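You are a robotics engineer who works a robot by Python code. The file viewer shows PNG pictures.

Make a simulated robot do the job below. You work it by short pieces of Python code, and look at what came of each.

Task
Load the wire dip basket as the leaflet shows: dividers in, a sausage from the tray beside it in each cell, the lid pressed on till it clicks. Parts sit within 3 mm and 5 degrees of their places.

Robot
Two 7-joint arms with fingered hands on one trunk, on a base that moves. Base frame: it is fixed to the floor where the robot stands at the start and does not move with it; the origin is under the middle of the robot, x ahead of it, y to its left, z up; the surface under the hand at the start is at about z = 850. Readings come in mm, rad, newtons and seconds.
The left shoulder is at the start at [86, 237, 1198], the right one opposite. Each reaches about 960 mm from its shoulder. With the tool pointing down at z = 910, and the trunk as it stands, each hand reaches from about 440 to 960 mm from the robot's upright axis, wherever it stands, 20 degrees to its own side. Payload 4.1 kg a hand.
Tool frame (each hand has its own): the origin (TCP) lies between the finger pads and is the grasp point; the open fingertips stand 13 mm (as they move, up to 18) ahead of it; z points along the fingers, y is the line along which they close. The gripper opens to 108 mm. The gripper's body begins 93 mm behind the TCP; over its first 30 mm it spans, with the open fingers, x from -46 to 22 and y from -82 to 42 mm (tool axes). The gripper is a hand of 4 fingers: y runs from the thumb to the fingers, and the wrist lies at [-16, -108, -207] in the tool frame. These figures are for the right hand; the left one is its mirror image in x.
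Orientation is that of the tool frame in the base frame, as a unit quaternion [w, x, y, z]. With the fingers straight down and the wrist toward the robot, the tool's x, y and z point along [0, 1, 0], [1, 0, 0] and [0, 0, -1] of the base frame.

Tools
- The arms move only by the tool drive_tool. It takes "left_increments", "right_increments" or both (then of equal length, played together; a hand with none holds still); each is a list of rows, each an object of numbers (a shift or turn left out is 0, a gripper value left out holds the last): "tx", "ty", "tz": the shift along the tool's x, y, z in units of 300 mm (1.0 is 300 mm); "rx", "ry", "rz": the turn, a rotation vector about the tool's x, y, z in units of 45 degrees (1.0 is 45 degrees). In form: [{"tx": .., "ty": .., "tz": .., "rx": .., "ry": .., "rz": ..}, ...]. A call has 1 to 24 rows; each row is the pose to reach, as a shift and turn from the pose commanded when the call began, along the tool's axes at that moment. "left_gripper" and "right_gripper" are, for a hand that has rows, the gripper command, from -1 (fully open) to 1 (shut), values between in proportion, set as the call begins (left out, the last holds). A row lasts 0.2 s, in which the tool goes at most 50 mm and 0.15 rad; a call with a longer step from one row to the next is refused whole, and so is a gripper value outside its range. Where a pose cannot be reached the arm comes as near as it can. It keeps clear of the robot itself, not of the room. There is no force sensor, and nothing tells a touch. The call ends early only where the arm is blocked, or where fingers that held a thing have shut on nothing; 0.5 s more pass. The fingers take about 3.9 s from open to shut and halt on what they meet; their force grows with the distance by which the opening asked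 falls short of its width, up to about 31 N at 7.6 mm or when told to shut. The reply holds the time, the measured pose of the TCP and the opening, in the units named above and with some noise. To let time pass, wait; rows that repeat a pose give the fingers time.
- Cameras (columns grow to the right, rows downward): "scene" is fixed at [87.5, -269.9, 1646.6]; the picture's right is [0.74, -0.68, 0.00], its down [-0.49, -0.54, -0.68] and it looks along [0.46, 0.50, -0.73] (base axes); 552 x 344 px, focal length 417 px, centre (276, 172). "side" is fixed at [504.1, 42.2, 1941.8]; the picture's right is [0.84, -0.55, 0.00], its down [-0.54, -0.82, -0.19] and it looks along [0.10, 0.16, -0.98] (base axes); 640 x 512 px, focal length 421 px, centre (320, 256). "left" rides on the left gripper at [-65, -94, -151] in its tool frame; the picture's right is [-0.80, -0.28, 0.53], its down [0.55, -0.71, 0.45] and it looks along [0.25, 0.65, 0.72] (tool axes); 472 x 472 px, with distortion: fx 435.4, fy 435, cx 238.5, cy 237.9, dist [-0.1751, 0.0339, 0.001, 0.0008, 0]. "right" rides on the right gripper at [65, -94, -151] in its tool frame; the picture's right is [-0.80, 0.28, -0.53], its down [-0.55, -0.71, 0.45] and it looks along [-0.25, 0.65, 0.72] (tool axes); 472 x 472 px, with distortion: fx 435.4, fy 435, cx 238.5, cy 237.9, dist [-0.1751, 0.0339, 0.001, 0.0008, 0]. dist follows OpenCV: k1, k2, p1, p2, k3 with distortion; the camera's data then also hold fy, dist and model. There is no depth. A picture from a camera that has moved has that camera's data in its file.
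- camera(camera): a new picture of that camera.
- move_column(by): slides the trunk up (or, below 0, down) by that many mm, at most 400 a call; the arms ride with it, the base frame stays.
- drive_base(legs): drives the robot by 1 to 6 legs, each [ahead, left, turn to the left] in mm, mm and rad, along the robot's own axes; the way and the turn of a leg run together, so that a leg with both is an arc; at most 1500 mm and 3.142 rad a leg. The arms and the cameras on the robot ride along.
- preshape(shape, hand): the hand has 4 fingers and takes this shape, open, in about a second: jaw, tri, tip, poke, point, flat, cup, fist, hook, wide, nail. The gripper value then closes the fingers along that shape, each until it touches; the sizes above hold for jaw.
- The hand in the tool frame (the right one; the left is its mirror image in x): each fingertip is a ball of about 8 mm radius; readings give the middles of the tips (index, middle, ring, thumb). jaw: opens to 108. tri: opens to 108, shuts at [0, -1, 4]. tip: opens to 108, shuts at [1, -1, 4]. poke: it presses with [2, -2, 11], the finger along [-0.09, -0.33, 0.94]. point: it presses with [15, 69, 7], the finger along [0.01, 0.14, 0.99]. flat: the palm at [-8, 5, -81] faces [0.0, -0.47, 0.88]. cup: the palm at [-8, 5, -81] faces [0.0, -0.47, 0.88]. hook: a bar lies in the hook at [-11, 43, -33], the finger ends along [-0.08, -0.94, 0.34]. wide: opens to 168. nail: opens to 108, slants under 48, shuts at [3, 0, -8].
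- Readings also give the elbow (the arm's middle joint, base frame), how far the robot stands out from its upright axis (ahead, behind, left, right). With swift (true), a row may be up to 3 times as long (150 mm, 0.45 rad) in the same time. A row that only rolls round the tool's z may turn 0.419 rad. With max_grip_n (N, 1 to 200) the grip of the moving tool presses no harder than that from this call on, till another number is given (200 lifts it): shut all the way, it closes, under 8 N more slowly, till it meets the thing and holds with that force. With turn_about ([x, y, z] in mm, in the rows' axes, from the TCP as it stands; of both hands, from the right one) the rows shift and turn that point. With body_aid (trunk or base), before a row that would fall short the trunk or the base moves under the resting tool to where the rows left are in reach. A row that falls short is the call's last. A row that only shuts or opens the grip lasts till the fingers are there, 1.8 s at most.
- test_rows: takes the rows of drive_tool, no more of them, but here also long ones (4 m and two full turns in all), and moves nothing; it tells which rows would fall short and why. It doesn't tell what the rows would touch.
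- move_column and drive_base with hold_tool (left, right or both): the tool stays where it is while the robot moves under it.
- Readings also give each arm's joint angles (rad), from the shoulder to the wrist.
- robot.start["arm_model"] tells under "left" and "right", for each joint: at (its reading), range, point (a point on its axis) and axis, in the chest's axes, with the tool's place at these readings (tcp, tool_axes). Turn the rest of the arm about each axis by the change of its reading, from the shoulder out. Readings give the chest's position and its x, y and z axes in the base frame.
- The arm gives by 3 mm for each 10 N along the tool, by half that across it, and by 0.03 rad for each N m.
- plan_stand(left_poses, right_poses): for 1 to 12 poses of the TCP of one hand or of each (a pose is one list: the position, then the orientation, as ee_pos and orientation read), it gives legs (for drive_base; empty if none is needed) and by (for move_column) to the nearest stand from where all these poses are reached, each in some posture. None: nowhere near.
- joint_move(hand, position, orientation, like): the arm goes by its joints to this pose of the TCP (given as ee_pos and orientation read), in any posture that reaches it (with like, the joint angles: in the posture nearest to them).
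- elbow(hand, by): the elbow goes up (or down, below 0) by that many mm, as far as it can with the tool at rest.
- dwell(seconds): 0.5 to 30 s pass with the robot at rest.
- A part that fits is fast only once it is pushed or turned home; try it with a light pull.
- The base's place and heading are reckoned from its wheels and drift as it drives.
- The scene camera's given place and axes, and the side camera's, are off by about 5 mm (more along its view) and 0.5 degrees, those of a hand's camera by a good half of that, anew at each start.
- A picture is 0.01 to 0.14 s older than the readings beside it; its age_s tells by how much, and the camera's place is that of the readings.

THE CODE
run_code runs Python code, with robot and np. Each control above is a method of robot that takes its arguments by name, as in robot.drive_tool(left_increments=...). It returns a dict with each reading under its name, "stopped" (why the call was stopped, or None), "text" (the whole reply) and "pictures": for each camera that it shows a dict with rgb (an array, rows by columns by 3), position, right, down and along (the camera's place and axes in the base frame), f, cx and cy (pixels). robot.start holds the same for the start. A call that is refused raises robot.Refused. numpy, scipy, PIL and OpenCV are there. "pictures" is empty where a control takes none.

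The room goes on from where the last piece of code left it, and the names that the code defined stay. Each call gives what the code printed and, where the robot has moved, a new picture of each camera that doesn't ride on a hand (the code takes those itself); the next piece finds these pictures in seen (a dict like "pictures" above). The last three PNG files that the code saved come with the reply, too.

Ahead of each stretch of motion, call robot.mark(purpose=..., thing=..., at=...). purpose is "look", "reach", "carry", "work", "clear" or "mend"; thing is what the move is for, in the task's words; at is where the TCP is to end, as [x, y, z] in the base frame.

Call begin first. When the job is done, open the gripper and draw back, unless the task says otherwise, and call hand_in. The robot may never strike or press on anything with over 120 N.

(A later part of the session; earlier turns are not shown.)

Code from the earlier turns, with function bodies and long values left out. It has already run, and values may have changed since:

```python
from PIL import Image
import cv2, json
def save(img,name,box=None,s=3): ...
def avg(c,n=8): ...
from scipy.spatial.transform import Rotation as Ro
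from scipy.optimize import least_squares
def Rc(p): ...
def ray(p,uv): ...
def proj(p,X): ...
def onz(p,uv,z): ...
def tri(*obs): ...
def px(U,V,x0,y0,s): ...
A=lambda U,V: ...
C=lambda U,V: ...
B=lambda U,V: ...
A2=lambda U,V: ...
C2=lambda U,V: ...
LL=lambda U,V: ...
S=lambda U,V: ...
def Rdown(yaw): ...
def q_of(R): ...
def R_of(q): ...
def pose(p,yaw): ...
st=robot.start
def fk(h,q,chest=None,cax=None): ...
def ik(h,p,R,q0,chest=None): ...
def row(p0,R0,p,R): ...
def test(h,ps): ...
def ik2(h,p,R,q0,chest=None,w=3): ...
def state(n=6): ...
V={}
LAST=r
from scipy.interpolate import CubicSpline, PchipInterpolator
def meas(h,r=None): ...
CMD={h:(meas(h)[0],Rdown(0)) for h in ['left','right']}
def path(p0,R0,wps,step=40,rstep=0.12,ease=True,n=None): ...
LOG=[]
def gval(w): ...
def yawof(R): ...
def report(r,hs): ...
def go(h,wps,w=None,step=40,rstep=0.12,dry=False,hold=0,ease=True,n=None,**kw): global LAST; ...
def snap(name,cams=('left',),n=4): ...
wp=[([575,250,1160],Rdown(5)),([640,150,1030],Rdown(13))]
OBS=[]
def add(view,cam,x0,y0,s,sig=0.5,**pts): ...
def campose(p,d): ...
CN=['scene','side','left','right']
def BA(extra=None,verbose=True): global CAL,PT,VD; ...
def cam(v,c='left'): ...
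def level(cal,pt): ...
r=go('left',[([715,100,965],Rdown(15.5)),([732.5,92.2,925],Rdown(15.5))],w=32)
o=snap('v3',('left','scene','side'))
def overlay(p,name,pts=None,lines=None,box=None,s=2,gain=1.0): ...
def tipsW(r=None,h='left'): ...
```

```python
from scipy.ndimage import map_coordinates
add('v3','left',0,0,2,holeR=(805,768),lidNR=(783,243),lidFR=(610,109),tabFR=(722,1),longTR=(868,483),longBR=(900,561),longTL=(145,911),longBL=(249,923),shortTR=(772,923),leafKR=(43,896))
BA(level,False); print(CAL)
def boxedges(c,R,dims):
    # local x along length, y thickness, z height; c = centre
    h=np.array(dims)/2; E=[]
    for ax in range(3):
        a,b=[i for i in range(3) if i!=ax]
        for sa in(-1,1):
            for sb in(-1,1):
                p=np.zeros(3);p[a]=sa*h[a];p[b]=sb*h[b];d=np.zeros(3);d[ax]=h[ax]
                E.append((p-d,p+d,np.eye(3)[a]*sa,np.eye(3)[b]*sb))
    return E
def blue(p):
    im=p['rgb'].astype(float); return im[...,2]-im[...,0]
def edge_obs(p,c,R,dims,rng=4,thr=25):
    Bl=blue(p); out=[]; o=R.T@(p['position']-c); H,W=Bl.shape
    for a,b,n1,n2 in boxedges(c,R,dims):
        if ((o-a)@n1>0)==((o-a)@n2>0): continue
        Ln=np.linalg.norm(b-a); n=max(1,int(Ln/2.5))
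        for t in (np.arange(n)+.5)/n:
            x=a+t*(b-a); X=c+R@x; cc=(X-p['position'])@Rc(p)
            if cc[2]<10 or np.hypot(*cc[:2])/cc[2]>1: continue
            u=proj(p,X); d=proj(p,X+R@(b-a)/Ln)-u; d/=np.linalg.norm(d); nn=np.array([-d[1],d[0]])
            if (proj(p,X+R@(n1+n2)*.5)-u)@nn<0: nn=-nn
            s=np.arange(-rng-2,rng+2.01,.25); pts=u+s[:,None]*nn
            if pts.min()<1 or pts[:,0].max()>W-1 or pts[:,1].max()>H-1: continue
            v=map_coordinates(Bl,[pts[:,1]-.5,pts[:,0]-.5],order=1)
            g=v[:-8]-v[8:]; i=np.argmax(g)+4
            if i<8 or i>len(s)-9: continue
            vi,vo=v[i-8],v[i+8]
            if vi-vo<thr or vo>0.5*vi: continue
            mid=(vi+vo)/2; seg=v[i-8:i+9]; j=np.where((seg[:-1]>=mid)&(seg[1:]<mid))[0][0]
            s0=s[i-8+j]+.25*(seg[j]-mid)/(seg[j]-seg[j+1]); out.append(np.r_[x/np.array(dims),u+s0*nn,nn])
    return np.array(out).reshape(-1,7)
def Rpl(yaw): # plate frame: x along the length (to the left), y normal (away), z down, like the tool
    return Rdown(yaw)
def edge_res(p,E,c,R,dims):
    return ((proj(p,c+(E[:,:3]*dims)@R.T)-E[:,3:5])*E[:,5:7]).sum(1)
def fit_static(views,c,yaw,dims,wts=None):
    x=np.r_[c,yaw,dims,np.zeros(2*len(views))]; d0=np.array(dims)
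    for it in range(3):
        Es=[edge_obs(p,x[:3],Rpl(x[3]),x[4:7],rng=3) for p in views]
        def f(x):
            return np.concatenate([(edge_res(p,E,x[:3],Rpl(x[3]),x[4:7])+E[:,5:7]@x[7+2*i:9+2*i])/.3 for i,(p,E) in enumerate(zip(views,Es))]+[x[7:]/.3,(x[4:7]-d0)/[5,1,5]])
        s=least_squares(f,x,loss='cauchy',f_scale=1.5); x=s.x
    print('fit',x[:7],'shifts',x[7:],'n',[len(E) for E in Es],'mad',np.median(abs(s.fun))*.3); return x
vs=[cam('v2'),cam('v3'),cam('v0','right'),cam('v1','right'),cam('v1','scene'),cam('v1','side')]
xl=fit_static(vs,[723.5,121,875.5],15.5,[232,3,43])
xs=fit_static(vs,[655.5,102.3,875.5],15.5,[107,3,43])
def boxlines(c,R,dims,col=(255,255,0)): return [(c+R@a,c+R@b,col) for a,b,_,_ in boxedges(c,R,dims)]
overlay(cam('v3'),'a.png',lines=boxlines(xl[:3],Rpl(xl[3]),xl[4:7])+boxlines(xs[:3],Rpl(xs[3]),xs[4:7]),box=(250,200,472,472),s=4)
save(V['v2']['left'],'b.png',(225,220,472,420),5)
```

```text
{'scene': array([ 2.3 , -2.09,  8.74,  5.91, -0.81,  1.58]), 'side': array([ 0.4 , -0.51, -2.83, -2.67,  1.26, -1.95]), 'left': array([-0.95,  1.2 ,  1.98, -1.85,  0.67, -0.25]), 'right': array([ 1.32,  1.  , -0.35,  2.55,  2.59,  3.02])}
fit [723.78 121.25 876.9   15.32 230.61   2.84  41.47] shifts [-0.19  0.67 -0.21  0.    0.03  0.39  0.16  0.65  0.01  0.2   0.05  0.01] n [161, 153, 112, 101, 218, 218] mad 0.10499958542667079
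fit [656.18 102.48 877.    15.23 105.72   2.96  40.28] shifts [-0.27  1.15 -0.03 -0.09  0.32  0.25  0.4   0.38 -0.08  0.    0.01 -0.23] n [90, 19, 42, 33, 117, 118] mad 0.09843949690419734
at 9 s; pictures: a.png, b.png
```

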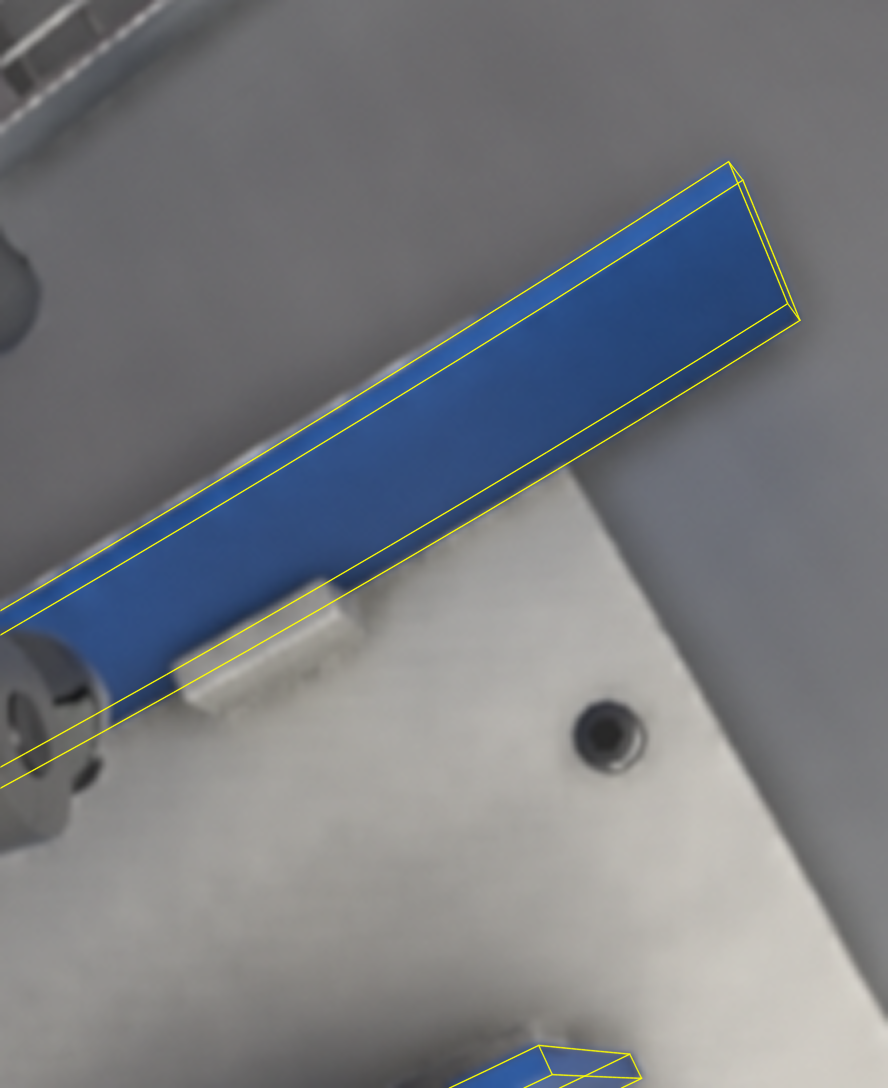

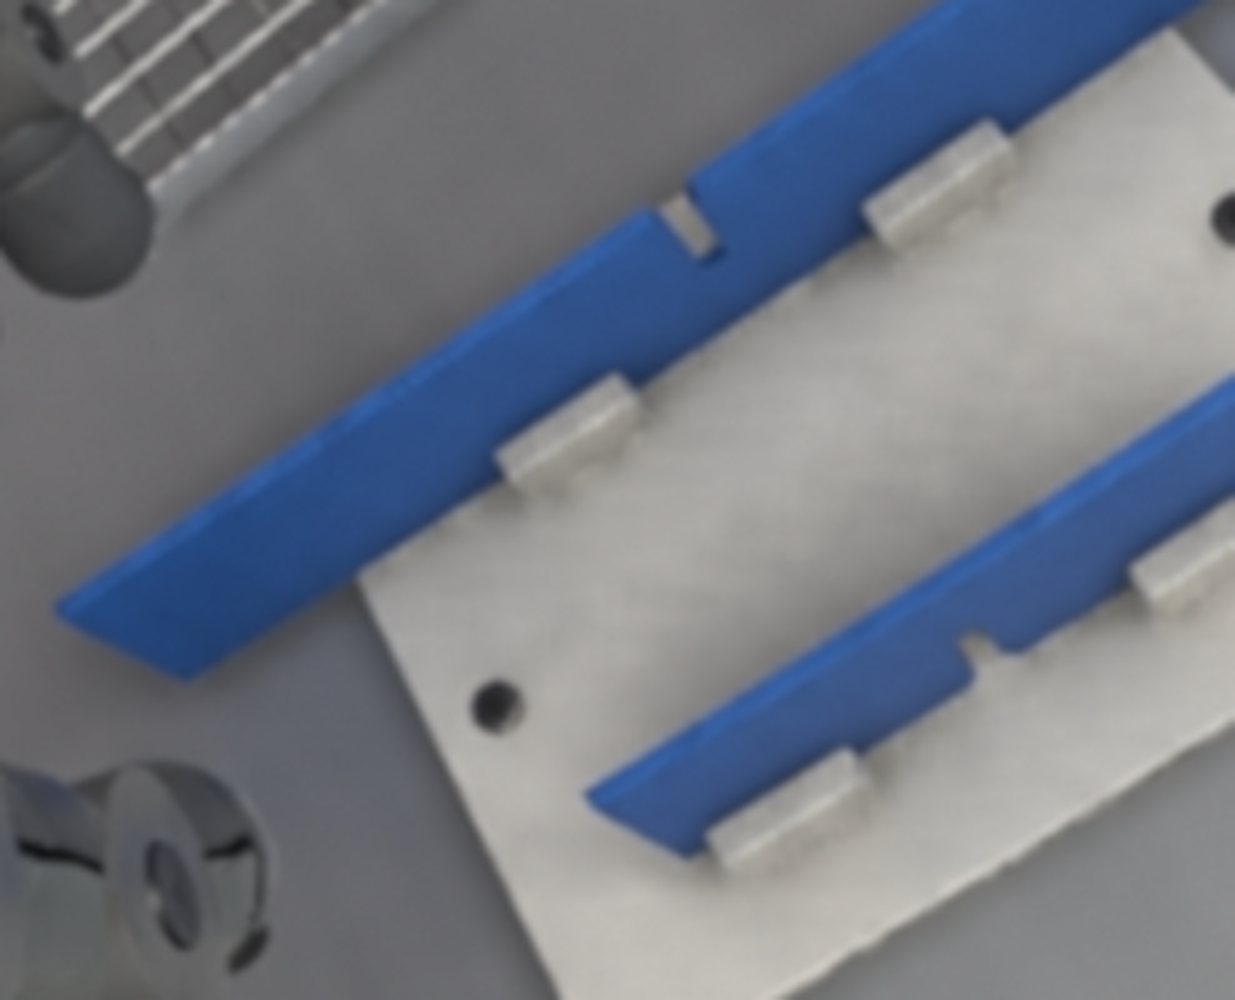

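```python
def gom(h,wps,**kw):
    p,R=meas(h); dp=CMD[h][0]-p; dR=CMD[h][1]@R.T
    return go(h,[(np.array(a)+dp,dR@b) for a,b in wps],**kw)
Rg=Rdown(15.3)
pg=xl[:3]+Rg@np.array([-30,0.5,0]); pg[2]=889.5
r=gom('left',[(pg,Rg)],w=20,step=15)
o=snap('v4',('left',))
p,R=meas('left'); print('plate in tool',R.T@(xl[:3]-p), yawof(R))
overlay(cam('v4'),'a.png',tipsW(),lines=boxlines(xl[:3],Rpl(xl[3]),xl[4:7]))
r=go('left',[],w=0,max_grip_n=20)
o=snap('v5',('left',))
overlay(cam('v5'),'b.png',tipsW(),lines=boxlines(xl[:3],Rpl(xl[3]),xl[4:7]))
```

```text
left pos [734.   91.3 886.3] cmd [734.18  92.94 886.5 ] rot err deg [0.16 0.02 0.  ] w 18.5 
  tips [[-8.7, 18.1, 4.2], [9.1, 16.2, 3.6], [27.0, -8.4, -59.9], [1.1, -19.1, 2.9]] 
  q [0.759, 0.295, -1.058, 1.15, 0.169, -1.155, 1.391] elbow [359.5, 287.6, 1152.5]
stopped None t 10.8 chest [6.8, -1.5, 1410.4]
plate in tool [31.58 -1.73  9.46] 15.687306847986264
left pos [733.7  91.5 886.3] cmd [734.18  92.94 886.5 ] rot err deg [0.16 0.02 0.  ] w 0.0 
  tips [[-8.8, 5.6, 4.2], [6.0, 6.0, 3.3], [26.9, -7.0, -66.2], [-1.2, -7.4, 2.8]] 
  q [0.759, 0.295, -1.058, 1.15, 0.169, -1.155, 1.389] elbow [359.5, 287.6, 1152.5]
stopped None t 12.5 chest [6.6, -1.5, 1410.4]
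at 12 s; pictures: scene, side, a.png, b.png
```

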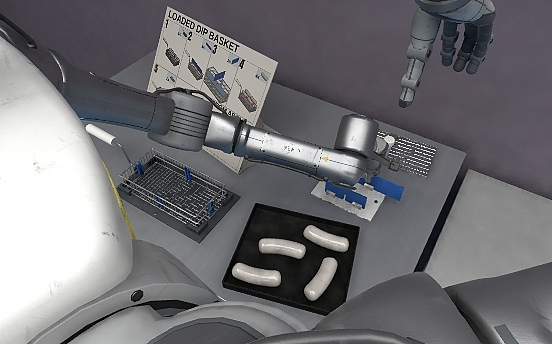

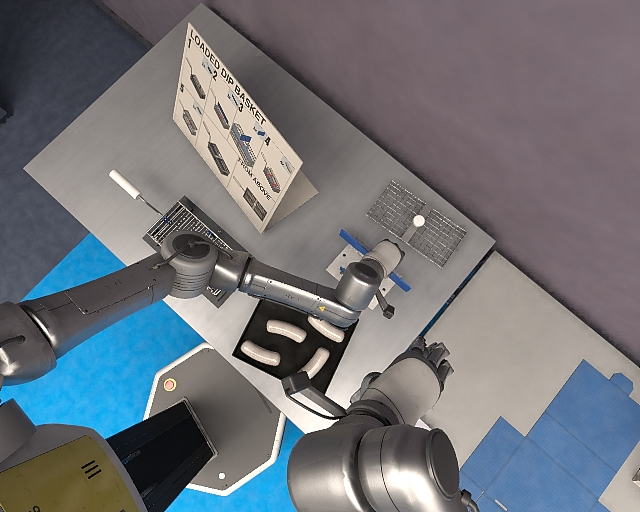

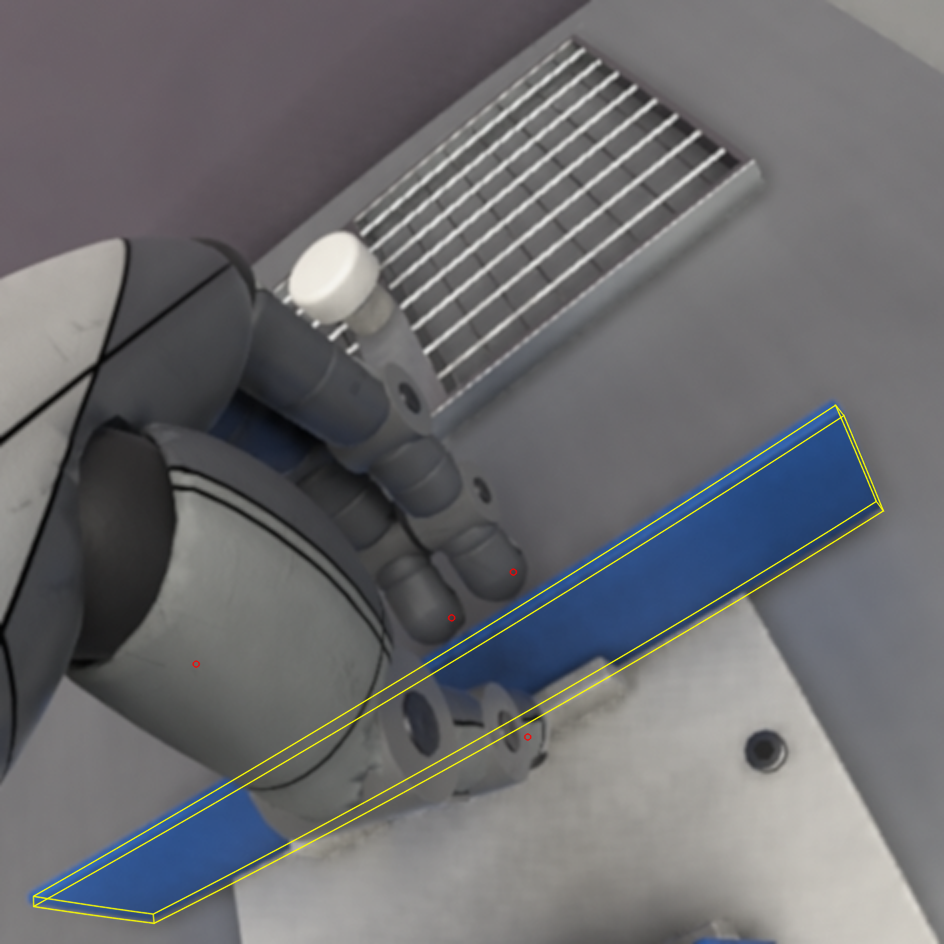

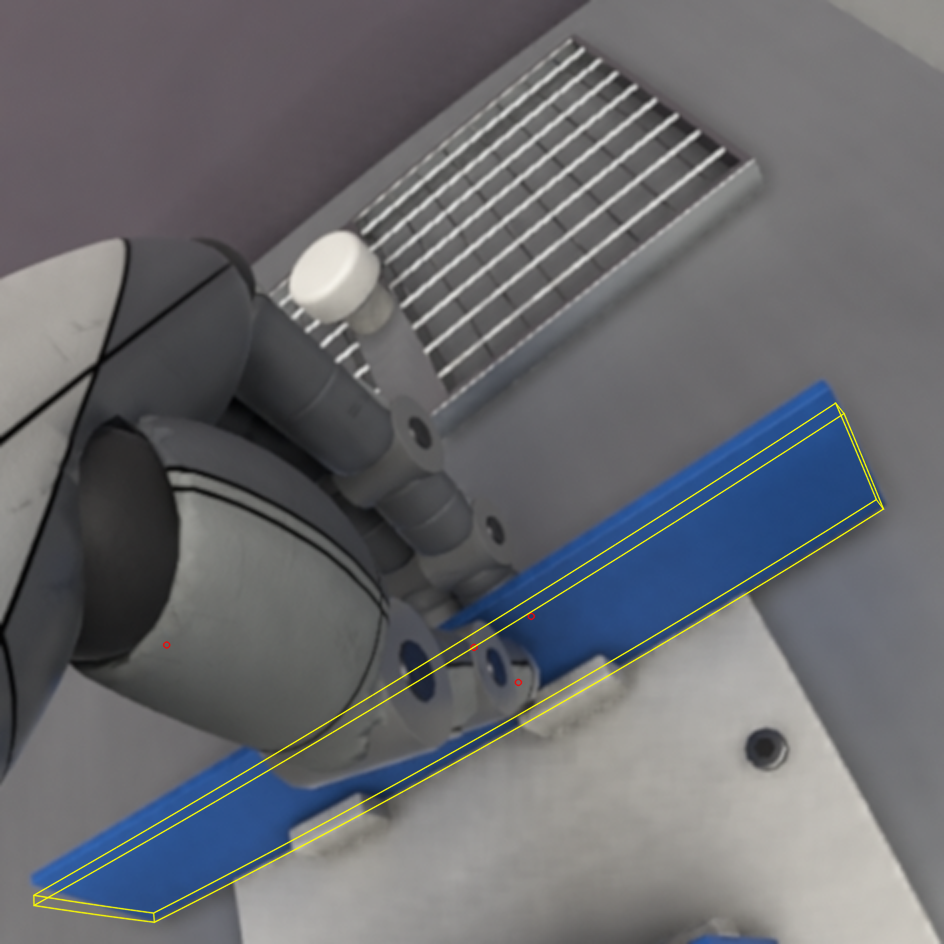

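```python
import time
# nominal camera mount in the tool frame
for v in ['v0','v1','v2','v3','v4','v5']:
    p=V[v]['left']; t,R=p['tcp']; print(v,R.T@(p['position']-t),np.degrees(Ro.from_matrix(R.T@Rc(p)).as_rotvec()))
def fit_pose(views,c,R,dims,rngs=(10,6,3,2),sig=None,verbose=True):
    c=np.array(c,float); sig=sig or [.3]*len(views)
    for rg in rngs:
        Es=[edge_obs(p,c,R,dims,rng=rg if 'dist' in p else min(rg,3)) for p in views]
        def f(x):
            Rx=R@Ro.from_rotvec(x[3:6]/100).as_matrix()
            return np.concatenate([edge_res(p,E,c+R@x[:3],Rx,dims)/s for p,E,s in zip(views,Es,sig)]+[x/20])
        s=least_squares(f,np.zeros(6),loss='soft_l1' if rg>3 else 'cauchy',f_scale=max(1.5,rg/2))
        c=c+R@s.x[:3]; R=R@Ro.from_rotvec(s.x[3:]/100).as_matrix()
    sd_=np.sqrt(np.diag(np.linalg.inv(s.jac.T@s.jac)))
    if verbose: print('n',[len(E) for E in Es],'mad',round(np.median(abs(s.fun))*.3,3),'sd mm',sd_[:3],'deg',np.degrees(sd_[3:]/100))
    return c,R
def ang(R,R0): return np.degrees(Ro.from_matrix(R0.T@R).as_rotvec())
xl=fit_static(vs+[cam('v4')],xl[:3],xl[3],xl[4:7]); DL=xl[4:7]
for v in ['v3','v4','v5']:
    c,R=fit_pose([cam(v)],xl[:3],Rpl(xl[3]),DL); print(v,c,ang(R,Rpl(xl[3])))
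```

```text
v0 [ -64.3   -91.63 -150.14] [ -34.14  -48.26 -141.46]
v1 [ -65.32  -91.82 -149.46] [ -34.26  -48.15 -141.42]
v2 [ -65.94  -92.91 -150.9 ] [ -34.26  -48.06 -141.49]
v3 [ -65.89  -91.46 -149.83] [ -34.27  -47.88 -141.45]
v4 [ -64.72  -91.76 -152.19] [ -34.24  -48.12 -141.32]
v5 [ -64.72  -91.76 -152.19] [ -34.22  -48.08 -141.3 ]
fit [723.97 120.84 878.69  15.27 229.76   2.58  41.68] shifts [ 0.03  2.03  0.52  1.39 -0.54  1.33 -0.09  1.14 -0.26  0.65 -0.19  0.04 -0.25 -0.22] n [160, 152, 109, 101, 216, 216, 154] mad 0.11564335328159714
n [152] mad 0.11 sd mm [0.06 0.11 0.24] deg [0.07 0.13 0.06]
v3 [723.56 120.88 877.65] [ 0.1   0.1  -0.12]
n [154] mad 0.071 sd mm [0.05 0.1  0.18] deg [0.07 0.1  0.06]
v4 [724.03 120.85 878.88] [ 0.12  0.05 -0.02]
n [173] mad 0.073 sd mm [0.05 0.12 0.15] deg [0.07 0.08 0.07]
v5 [726.21 120.73 878.84] [ 7.96  0.01 -0.04]
at 12 s; pictures: none, as the robot has not moved
```

```python
c5,R5=c,R
robot.mark(purpose='carry',thing='long divider',at=[371,350,888])
p0,R0_=CMD['left']; ey=R0_[:,1]
r=go('left',[(p0+ey*2+[0,0,18],R0_),(p0-ey*5+[0,0,75],R0_)],step=20)
o=snap('v6',('left','scene','side'))
def carry(c,R,va,vb):
    a,b=cam(va),cam(vb); M=Rc(b)@Rc(a).T; return b['position']+M@(c-a['position']),M@R
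c6,R6=fit_pose([cam('v6')],*carry(c5,R5,'v5','v6'),DL)
p,R=meas('left'); print(R.T@(c6-p),ang(R6,R))
overlay(cam('v6'),'a.png',lines=boxlines(c6,R6,DL))
```

```text
left pos [729.4  92.2 963.9] cmd [729.37  91.59 961.51] rot err deg [ 0.25 -0.05  0.  ] w 0.0 
  tips [[-8.7, 8.0, 3.9], [6.0, 6.0, 3.3], [27.4, -4.0, -71.0], [-1.2, -7.4, 2.8]] 
  q [0.789, 0.367, -0.998, 1.384, 0.223, -1.356, 1.351] elbow [370.3, 315.3, 1170.7]
stopped None t 14.2 chest [6.8, -1.4, 1410.3]
n [194] mad 0.067 sd mm [0.05 0.11 0.15] deg [0.07 0.08 0.06]
[28.78 -0.71  7.95] [ 6.74 -0.28 -0.69]
at 14 s; pictures: scene, side, a.png
```

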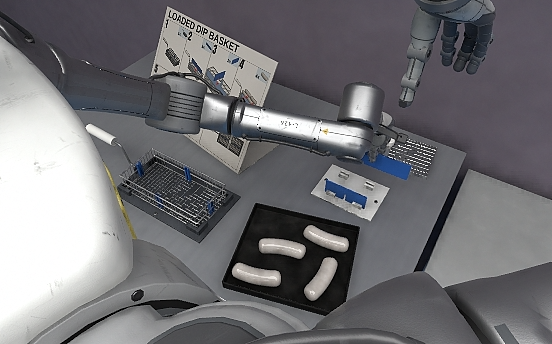

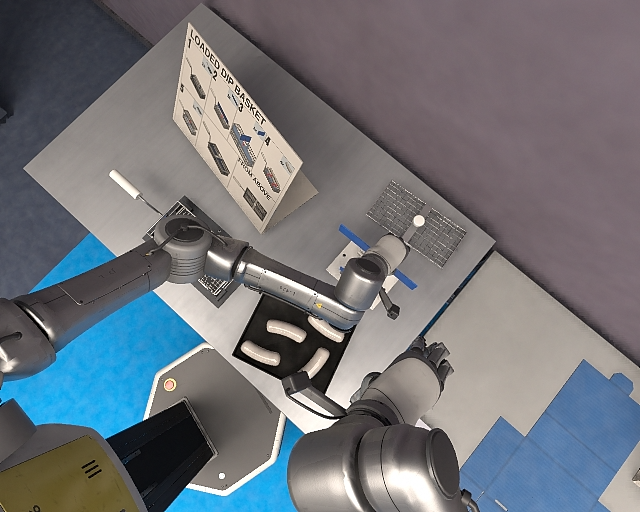

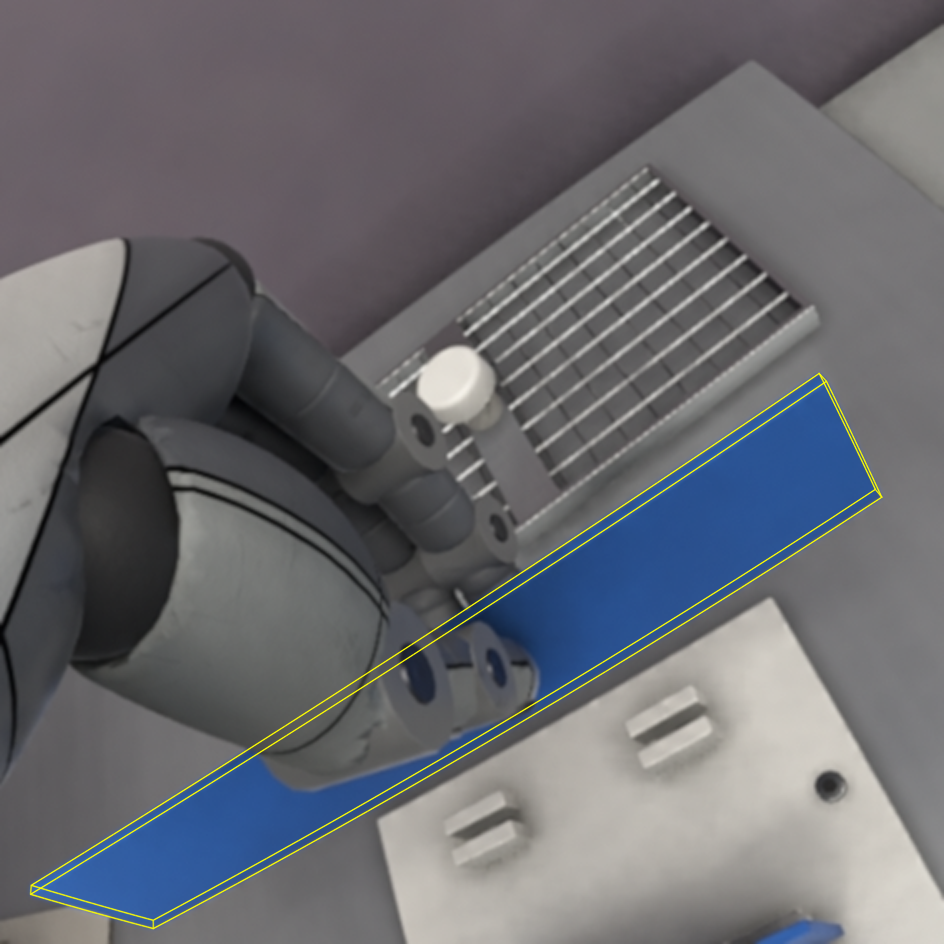

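```python
p,R=meas('left'); cT=R.T@(c6-p); RT=R.T@R6
def toolfor(c,Rp,cT,RT):
    R=Rp@RT.T; return np.array(c)-R@cT,R
Bc=np.mean([PT[k] for k in['rimNR','rimNL','rimFR','rimFL']],0); print(Bc)
RB=Rdown(15.4)
def Bpt(x,y,z): return np.r_[(Bc+RB@np.array([x,y,0]))[:2],z]
ph,Rh=toolfor(Bpt(-110,0,965),RB,cT,RT)
wp=[([560,100,975],Rh),([435,135,975],Rh),(ph,Rh)]
go('left',wp+[toolfor(Bpt(0,0,940),RB,cT,RT),toolfor(Bpt(0,0,880),RB,cT,RT)],dry=True);
```

```text
[363.41 393.6  909.  ]
17 every row is in reach
left fingertips at the last pose, as now bent (base frame): [[379.0, 358.0, 886.0], [374.0, 373.0, 886.0], [351.0, 388.0, 959.0], [364.0, 362.0, 885.0]]
at 14 s; pictures: scene, side
```

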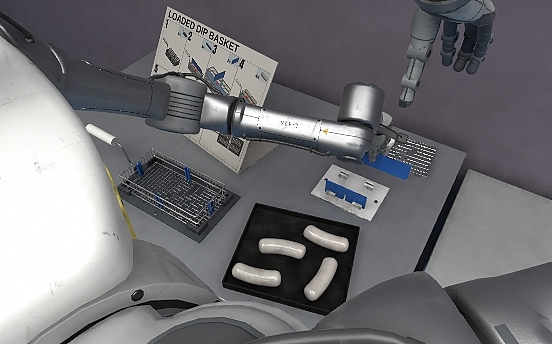

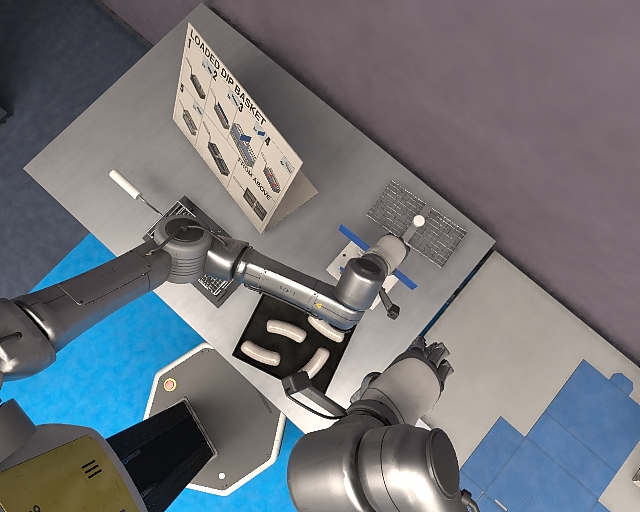

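```python
robot.mark(purpose='carry',thing='long divider',at=[371,366,888])
r=go('left',wp)
time.sleep(1)
o=snap('v7',('left','scene','side'))
c7,R7=fit_pose([cam('v7')],*carry(c6,R6,'v6','v7'),DL)
p,R=meas('left'); print(R.T@(c7-p),ang(R7,R))
overlay(cam('v7'),'a.png',PT.values(),s=2.5)
```

```text
left pos [400.3 260.5 975.1] cmd [399.73 259.61 972.82] rot err deg [-0.13  0.06  0.  ] w 0.0 
  tips [[-8.8, 7.6, 5.1], [11.0, 5.5, 3.7], [27.4, -4.0, -71.0], [-1.2, -7.4, 2.8]] 
  q [0.103, 0.99, -1.136, 2.395, -0.311, -1.503, 1.618] elbow [120.3, 543.3, 1178.8]
stopped None t 18.0 chest [3.5, 1.7, 1411.3]
n [174] mad 0.085 sd mm [0.09 0.13 0.15] deg [0.08 0.1  0.09]
[28.84 -2.79  7.7 ] [ 7.51  1.36 -5.37]
at 18 s; pictures: scene, side, a.png
```

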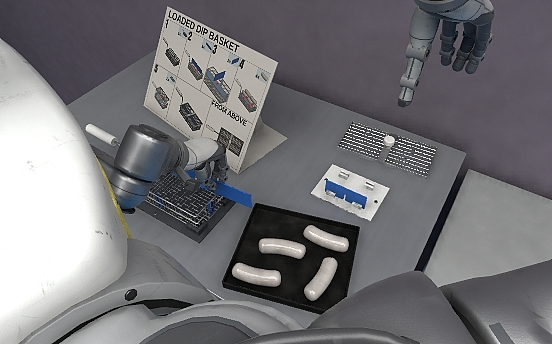

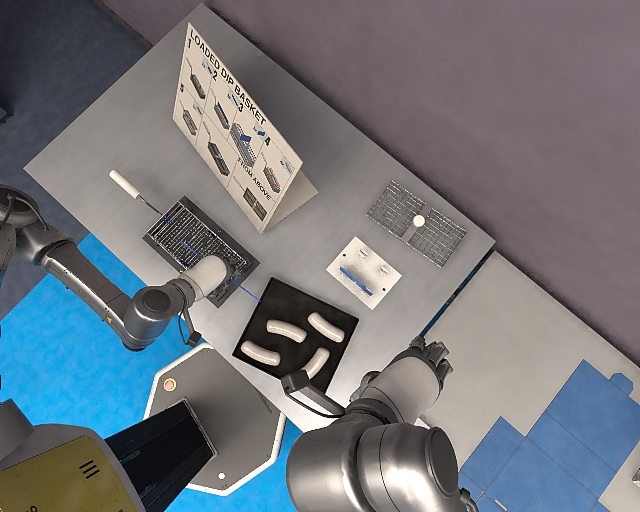

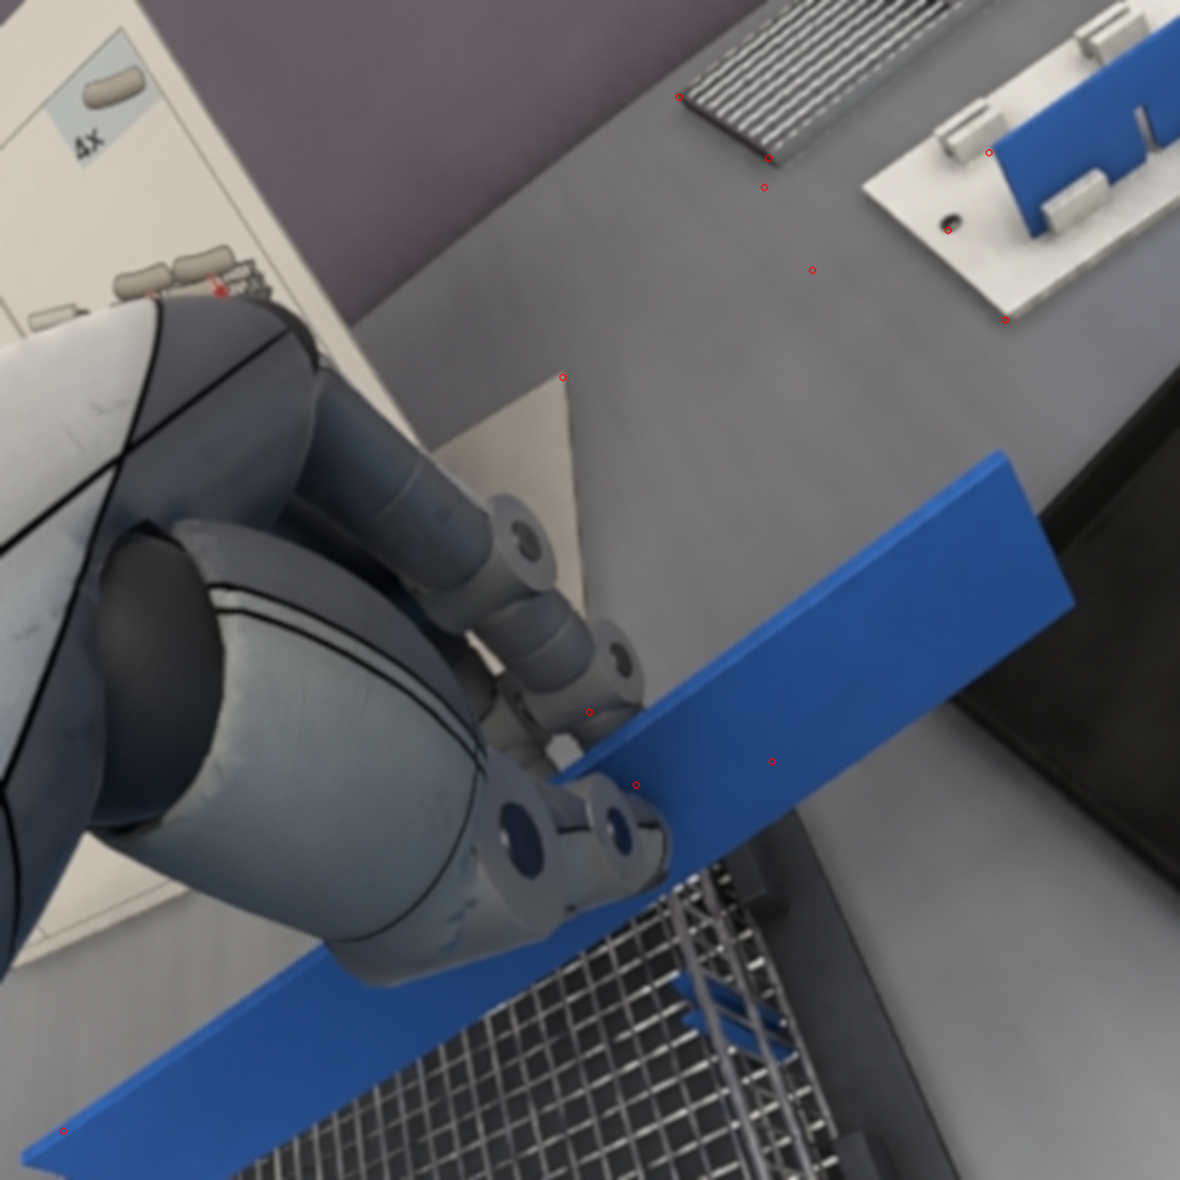

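```python
time.sleep(2)
o=snap('v7b',('left',))
c,R_=fit_pose([cam('v7b')],c7,R7,DL); print(R.T@(c-p),ang(R_,R)); print(o['left']['position'],V['v7']['left']['position'])
add('v7','left',0,0,2.5,holeL=(951,223),standNL=(1008,316),shortTL=(992,146),leafKR=(564,371),lidFL=(678,95),lidNL=(772,155))
add('v6','left',0,0,2,holeR=(830,786),tabFR=(752,60),lidFR=(648,165),lidNR=(814,305),knob=(451,379),shortTR=(804,920),leafKR=(110,910))
add('v4','left',0,0,2,holeR=(766,750),lidFR=(573,36),lidNR=(754,159),knob=(327,269),leafKR=None or (0,0))
OBS[:]=[o for o in OBS if o[:3]!=('v4','left','leafKR')]
BA(level)
overlay(cam('v7'),'a.png',box=(230,320,400,472),s=7,gain=1.4)
overlay(cam('v7','scene'),'b.png',lines=boxlines(c7,R7,DL),box=(110,120,270,250),s=6)
```

```text
n [172] mad 0.098 sd mm [0.09 0.14 0.17] deg [0.08 0.1  0.09]
[28.87 -2.85  7.61] [ 7.48  1.31 -5.34]
[ 311.   168.1 1114. ] [ 311.   168.1 1114. ]
scene [ 2.75 -2.69  9.52  5.72 -0.92 -0.02] +- [2.85 3.08 3.08 3.03 2.7  2.18]
side [ 0.16 -0.61 -2.44 -2.89  1.7  -4.08] +- [2.97 3.1  2.96 3.06 2.78 2.36]
left [-0.82  1.23  2.09 -2.94  0.03 -1.82] +- [1.53 1.52 2.11 2.08 1.95 1.86]
right [1.16 0.45 0.01 3.09 2.97 2.62] +- [1.69 1.57 2.23 2.33 2.53 2.63]
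('v0', 'left') [ 0.13 -0.2  -0.05  1.27  0.67 -0.47]
('v0', 'right') [ 0.1   0.01  0.11  0.76  0.42 -0.44]
('v1', 'right') [-0.03  0.02 -0.11 -0.22  0.09  0.93]
('v2', 'left') [-0.27 -0.22 -0.08  0.8  -0.88 -0.36]
('v3', 'left') [-0.43 -0.39 -0.38 -0.22 -0.05  0.21]
('v4', 'left') [ 0.06  0.34  0.18 -1.07 -0.13  0.41]
('v6', 'left') [ 0.78  0.34  0.25 -0.35  0.92  0.04]
('v7', 'left') [-0.2   0.21  0.11 -0.9  -0.51 -0.17]
standNL [610.67 172.55 855.88] +- [1.78 1.67 2.14]
standNR [653.04  18.47 856.4 ] +- [1.76 1.63 2.27]
longTL [692.59 232.09 899.27] +- [1.76 1.75 2.15]
longTR [754.85  10.13 898.92] +- [1.75 1.59 2.2 ]
longBL [692.79 233.59 854.59] +- [1.79 1.82 2.3 ]
longBR [754.07   9.99 854.66] +- [1.77 1.62 2.32]
shortTL [641.97 153.67 899.08] +- [1.75 1.64 2.12]
shortTR [671.63  51.65 898.59] +- [1.69 1.58 2.17]
knob [880.06 143.34 889.23] +- [1.87 1.73 2.27]
lidNR [866.75   8.27 862.21] +- [1.94 1.65 2.41]
lidFR [978.42  50.86 862.56] +- [2.21 1.72 2.42]
lidNL [780.47 237.74 861.54] +- [1.98 1.75 2.37]
lidFL [893.62 278.97 862.21] +- [2.22 1.86 2.43]
holeR [708.44  46.59 856.7 ] +- [1.71 1.61 2.24]
plateNR [323.4  238.08 854.86] +- [2.17 2.19 2.82]
plateFR [476.57 280.2  855.59] +- [2.13 2.19 2.86]
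screwN [292.83 375.6  856.8 ] +- [2.33 2.84 4.02]
rimNR [342.17 263.16 910.06] +- [2.15 2.19 2.94]
rimFR [447.92 293.92 910.1 ] +- [2.2  2.25 2.94]
rimFL [386.56 520.4  909.98] +- [2.35 2.75 2.95]
rimNL [277.15 491.83 909.99] +- [2.38 2.73 2.95]
leafTR [ 669.08  356.19 1115.4 ] +- [1.95 1.61 2.39]
leafBR [519.64 345.85 854.68] +- [1.91 1.8  2.67]
leafKR [710.16 359.43 854.96] +- [1.87 1.77 2.18]
holeL [672.08 177.53 856.91] +- [1.81 1.69 2.19]
tabFR [1030.4   -10.05  852.17] +- [2.76 1.76 2.68]
rms 0.9550738829936755 [(('v0', 'right', 'knob'), [1.0, 0.9]), (('v1', 'right', 'lidNR'), [0.2, 1.0]), (('v6', 'left', 'leafKR'), [0.2, -5.4])]
at 18 s; pictures: a.png, b.png
```

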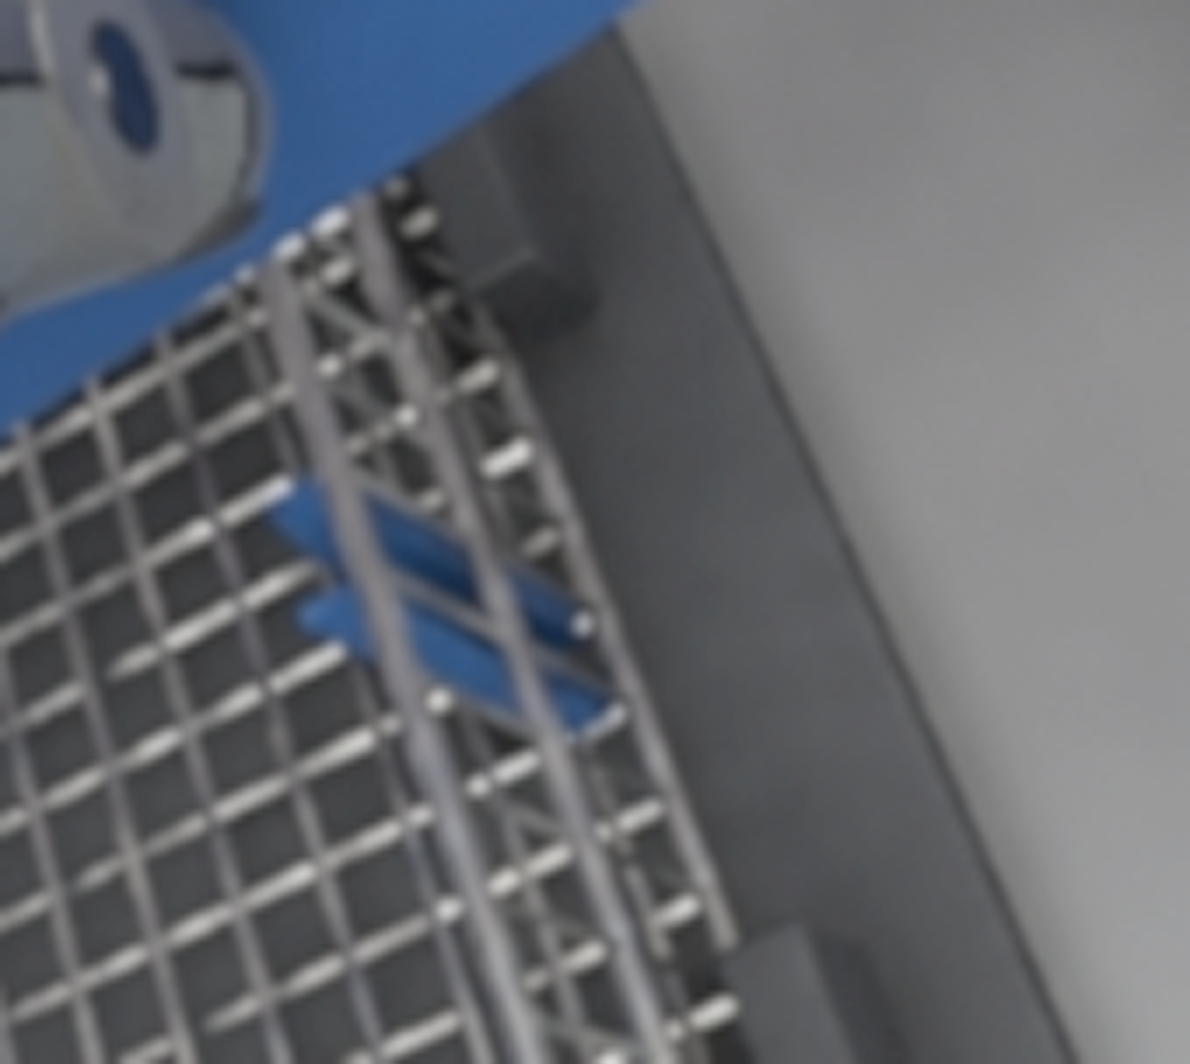

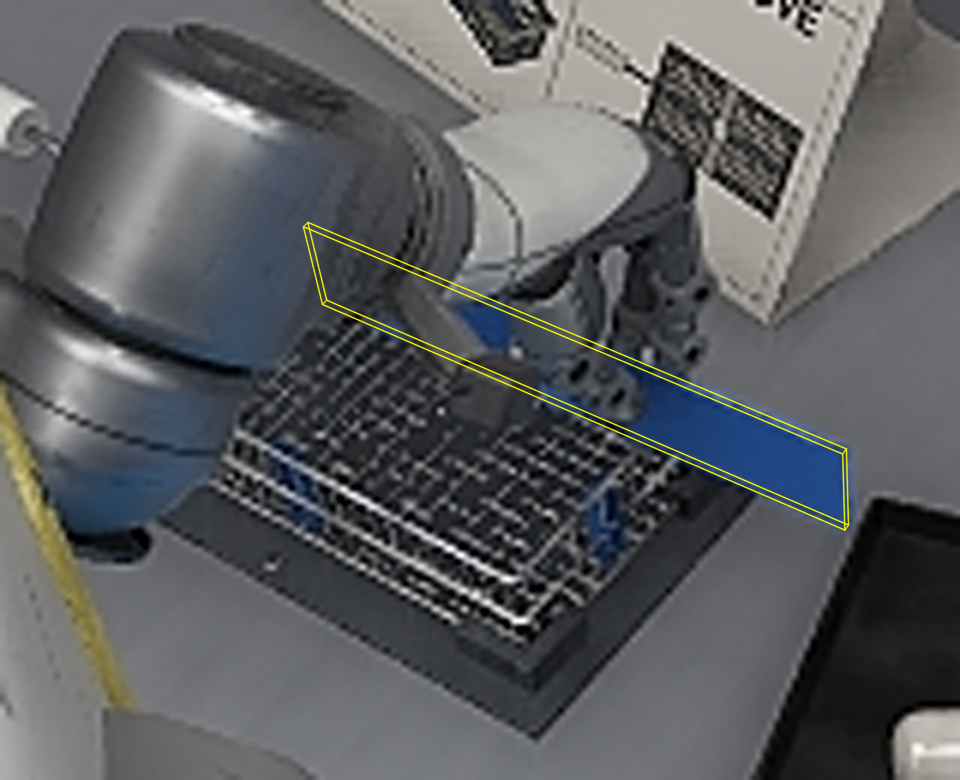

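```python
OBS[:]=[o for o in OBS if o[:3]!=('v6','left','leafKR')]
BA(level,False)
def inhand(v,vprev,cp,Rp,D):
    c,Rr=fit_pose([cam(v)],*carry(cp,Rp,vprev,v),D)
    p,R=CMD['left']; pm,Rm=meas('left'); print('plate',c,ang(Rr,RB),'in tool',Rm.T@(c-pm),ang(Rr,Rm))
    return c,Rr,Rm.T@(c-pm),Rm.T@Rr
c7,R7,cT,RT=inhand('v7','v7',c7,R7,DL)
Bc=np.mean([PT[k] for k in['rimNR','rimNL','rimFR','rimFL']],0)
r=go('left',[toolfor(Bpt(0,0,950),RB,cT,RT)],step=30)
time.sleep(1)
o=snap('v8',('left','scene','side'))
c8,R8,cT,RT=inhand('v8','v7',c7,R7,DL)
overlay(cam('v8'),'a.png',PT.values(),s=2.5,gain=1.3)
```

```text
n [172] mad 0.088 sd mm [0.09 0.14 0.17] deg [0.08 0.1  0.09]
plate [390.54 288.63 966.99] [ 0.88  1.24 -4.95] in tool [29.66 -3.22  7.89] [ 7.54  1.35 -5.54]
left pos [370.4 364.4 959.3] cmd [370.59 364.25 958.76] rot err deg [-0.02  0.19  0.23] w 0.0 
  tips [[-9.2, 6.9, 4.3], [11.0, 5.5, 3.7], [27.4, -4.0, -71.0], [-1.2, -7.4, 2.8]] 
  q [-0.126, 1.339, -1.014, 2.307, -0.424, -1.021, 1.813] elbow [56.6, 607.7, 1299.0]
stopped None t 19.7 chest [3.5, 0.7, 1411.1]
n [171] mad 0.063 sd mm [0.08 0.15 0.19] deg [0.09 0.1  0.08]
plate [363.28 394.24 950.06] [ 0.09 -0.6  -0.11] in tool [30.78 -2.93  8.41] [ 7.42  0.72 -5.46]
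at 20 s; pictures: scene, side, a.png
```

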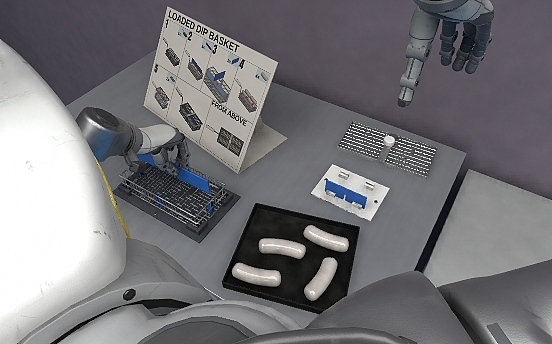

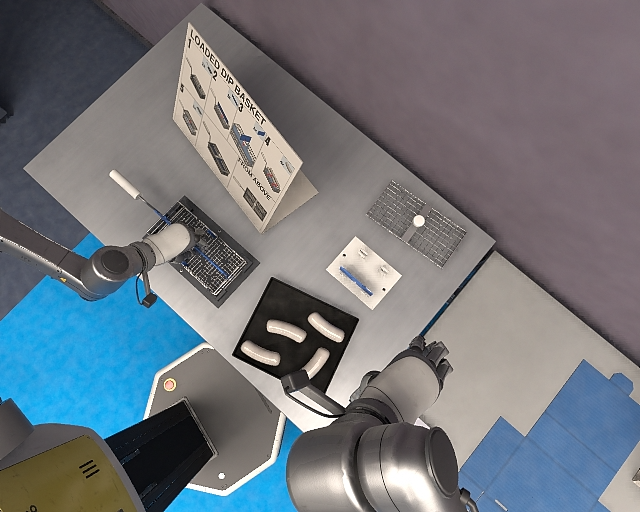

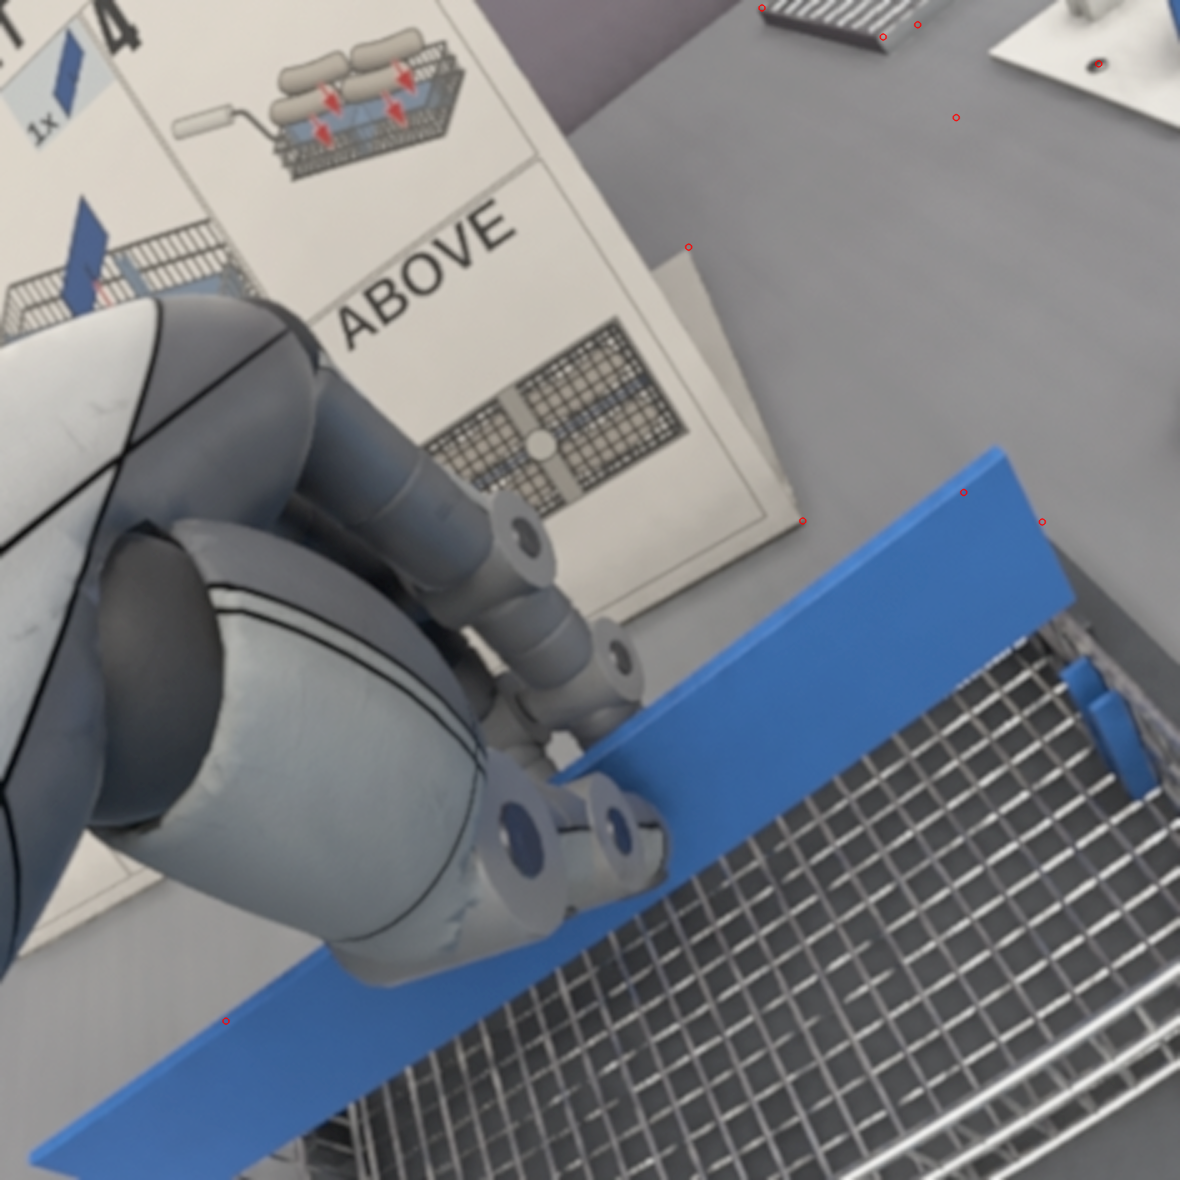

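```python
add('v8','left',0,0,2.5,holeL=(1097,66),leafKR=(689,248),leafBR=(802,522),lidFL=(761,8),lidNL=(882,39),standFL=(988,53))
add('v7','left',0,0,2.5,standFL=(861,186)); add('v6','left',0,0,2,standFL=(377,820))
BA(level,False); print(CAL,VD[('v8','left')],VD[('v7','left')])
c8,R8,cT,RT=inhand('v8','v8',c8,R8,DL)
overlay(cam('v8'),'a.png',box=(372,200,472,340),s=8,gain=1.3)
overlay(cam('v8','side'),'b.png',box=(130,185,270,315),s=8)
overlay(cam('v8','scene'),'c.png',box=(105,130,245,250),s=8)
```

```text
{'scene': array([ 2.56, -2.44,  9.66,  6.13, -0.77,  0.29]), 'side': array([ 0.1 , -0.59, -2.5 , -2.45,  1.81, -3.58]), 'left': array([-0.99,  1.15,  2.21, -3.03, -0.04, -1.91]), 'right': array([ 1.1 ,  0.43, -0.19,  3.36,  2.93,  2.62])} [ 0.04 -0.11 -0.16  0.45  0.46 -0.06] [-0.19  0.32  0.21 -1.15 -0.58  0.08]
n [172] mad 0.068 sd mm [0.08 0.14 0.17] deg [0.08 0.09 0.08]
plate [363.51 393.89 950.26] [ 0.06 -0.66 -0.04] in tool [30.39 -2.74  8.24] [ 7.38  0.66 -5.39]
at 20 s; pictures: a.png, b.png, c.png
```

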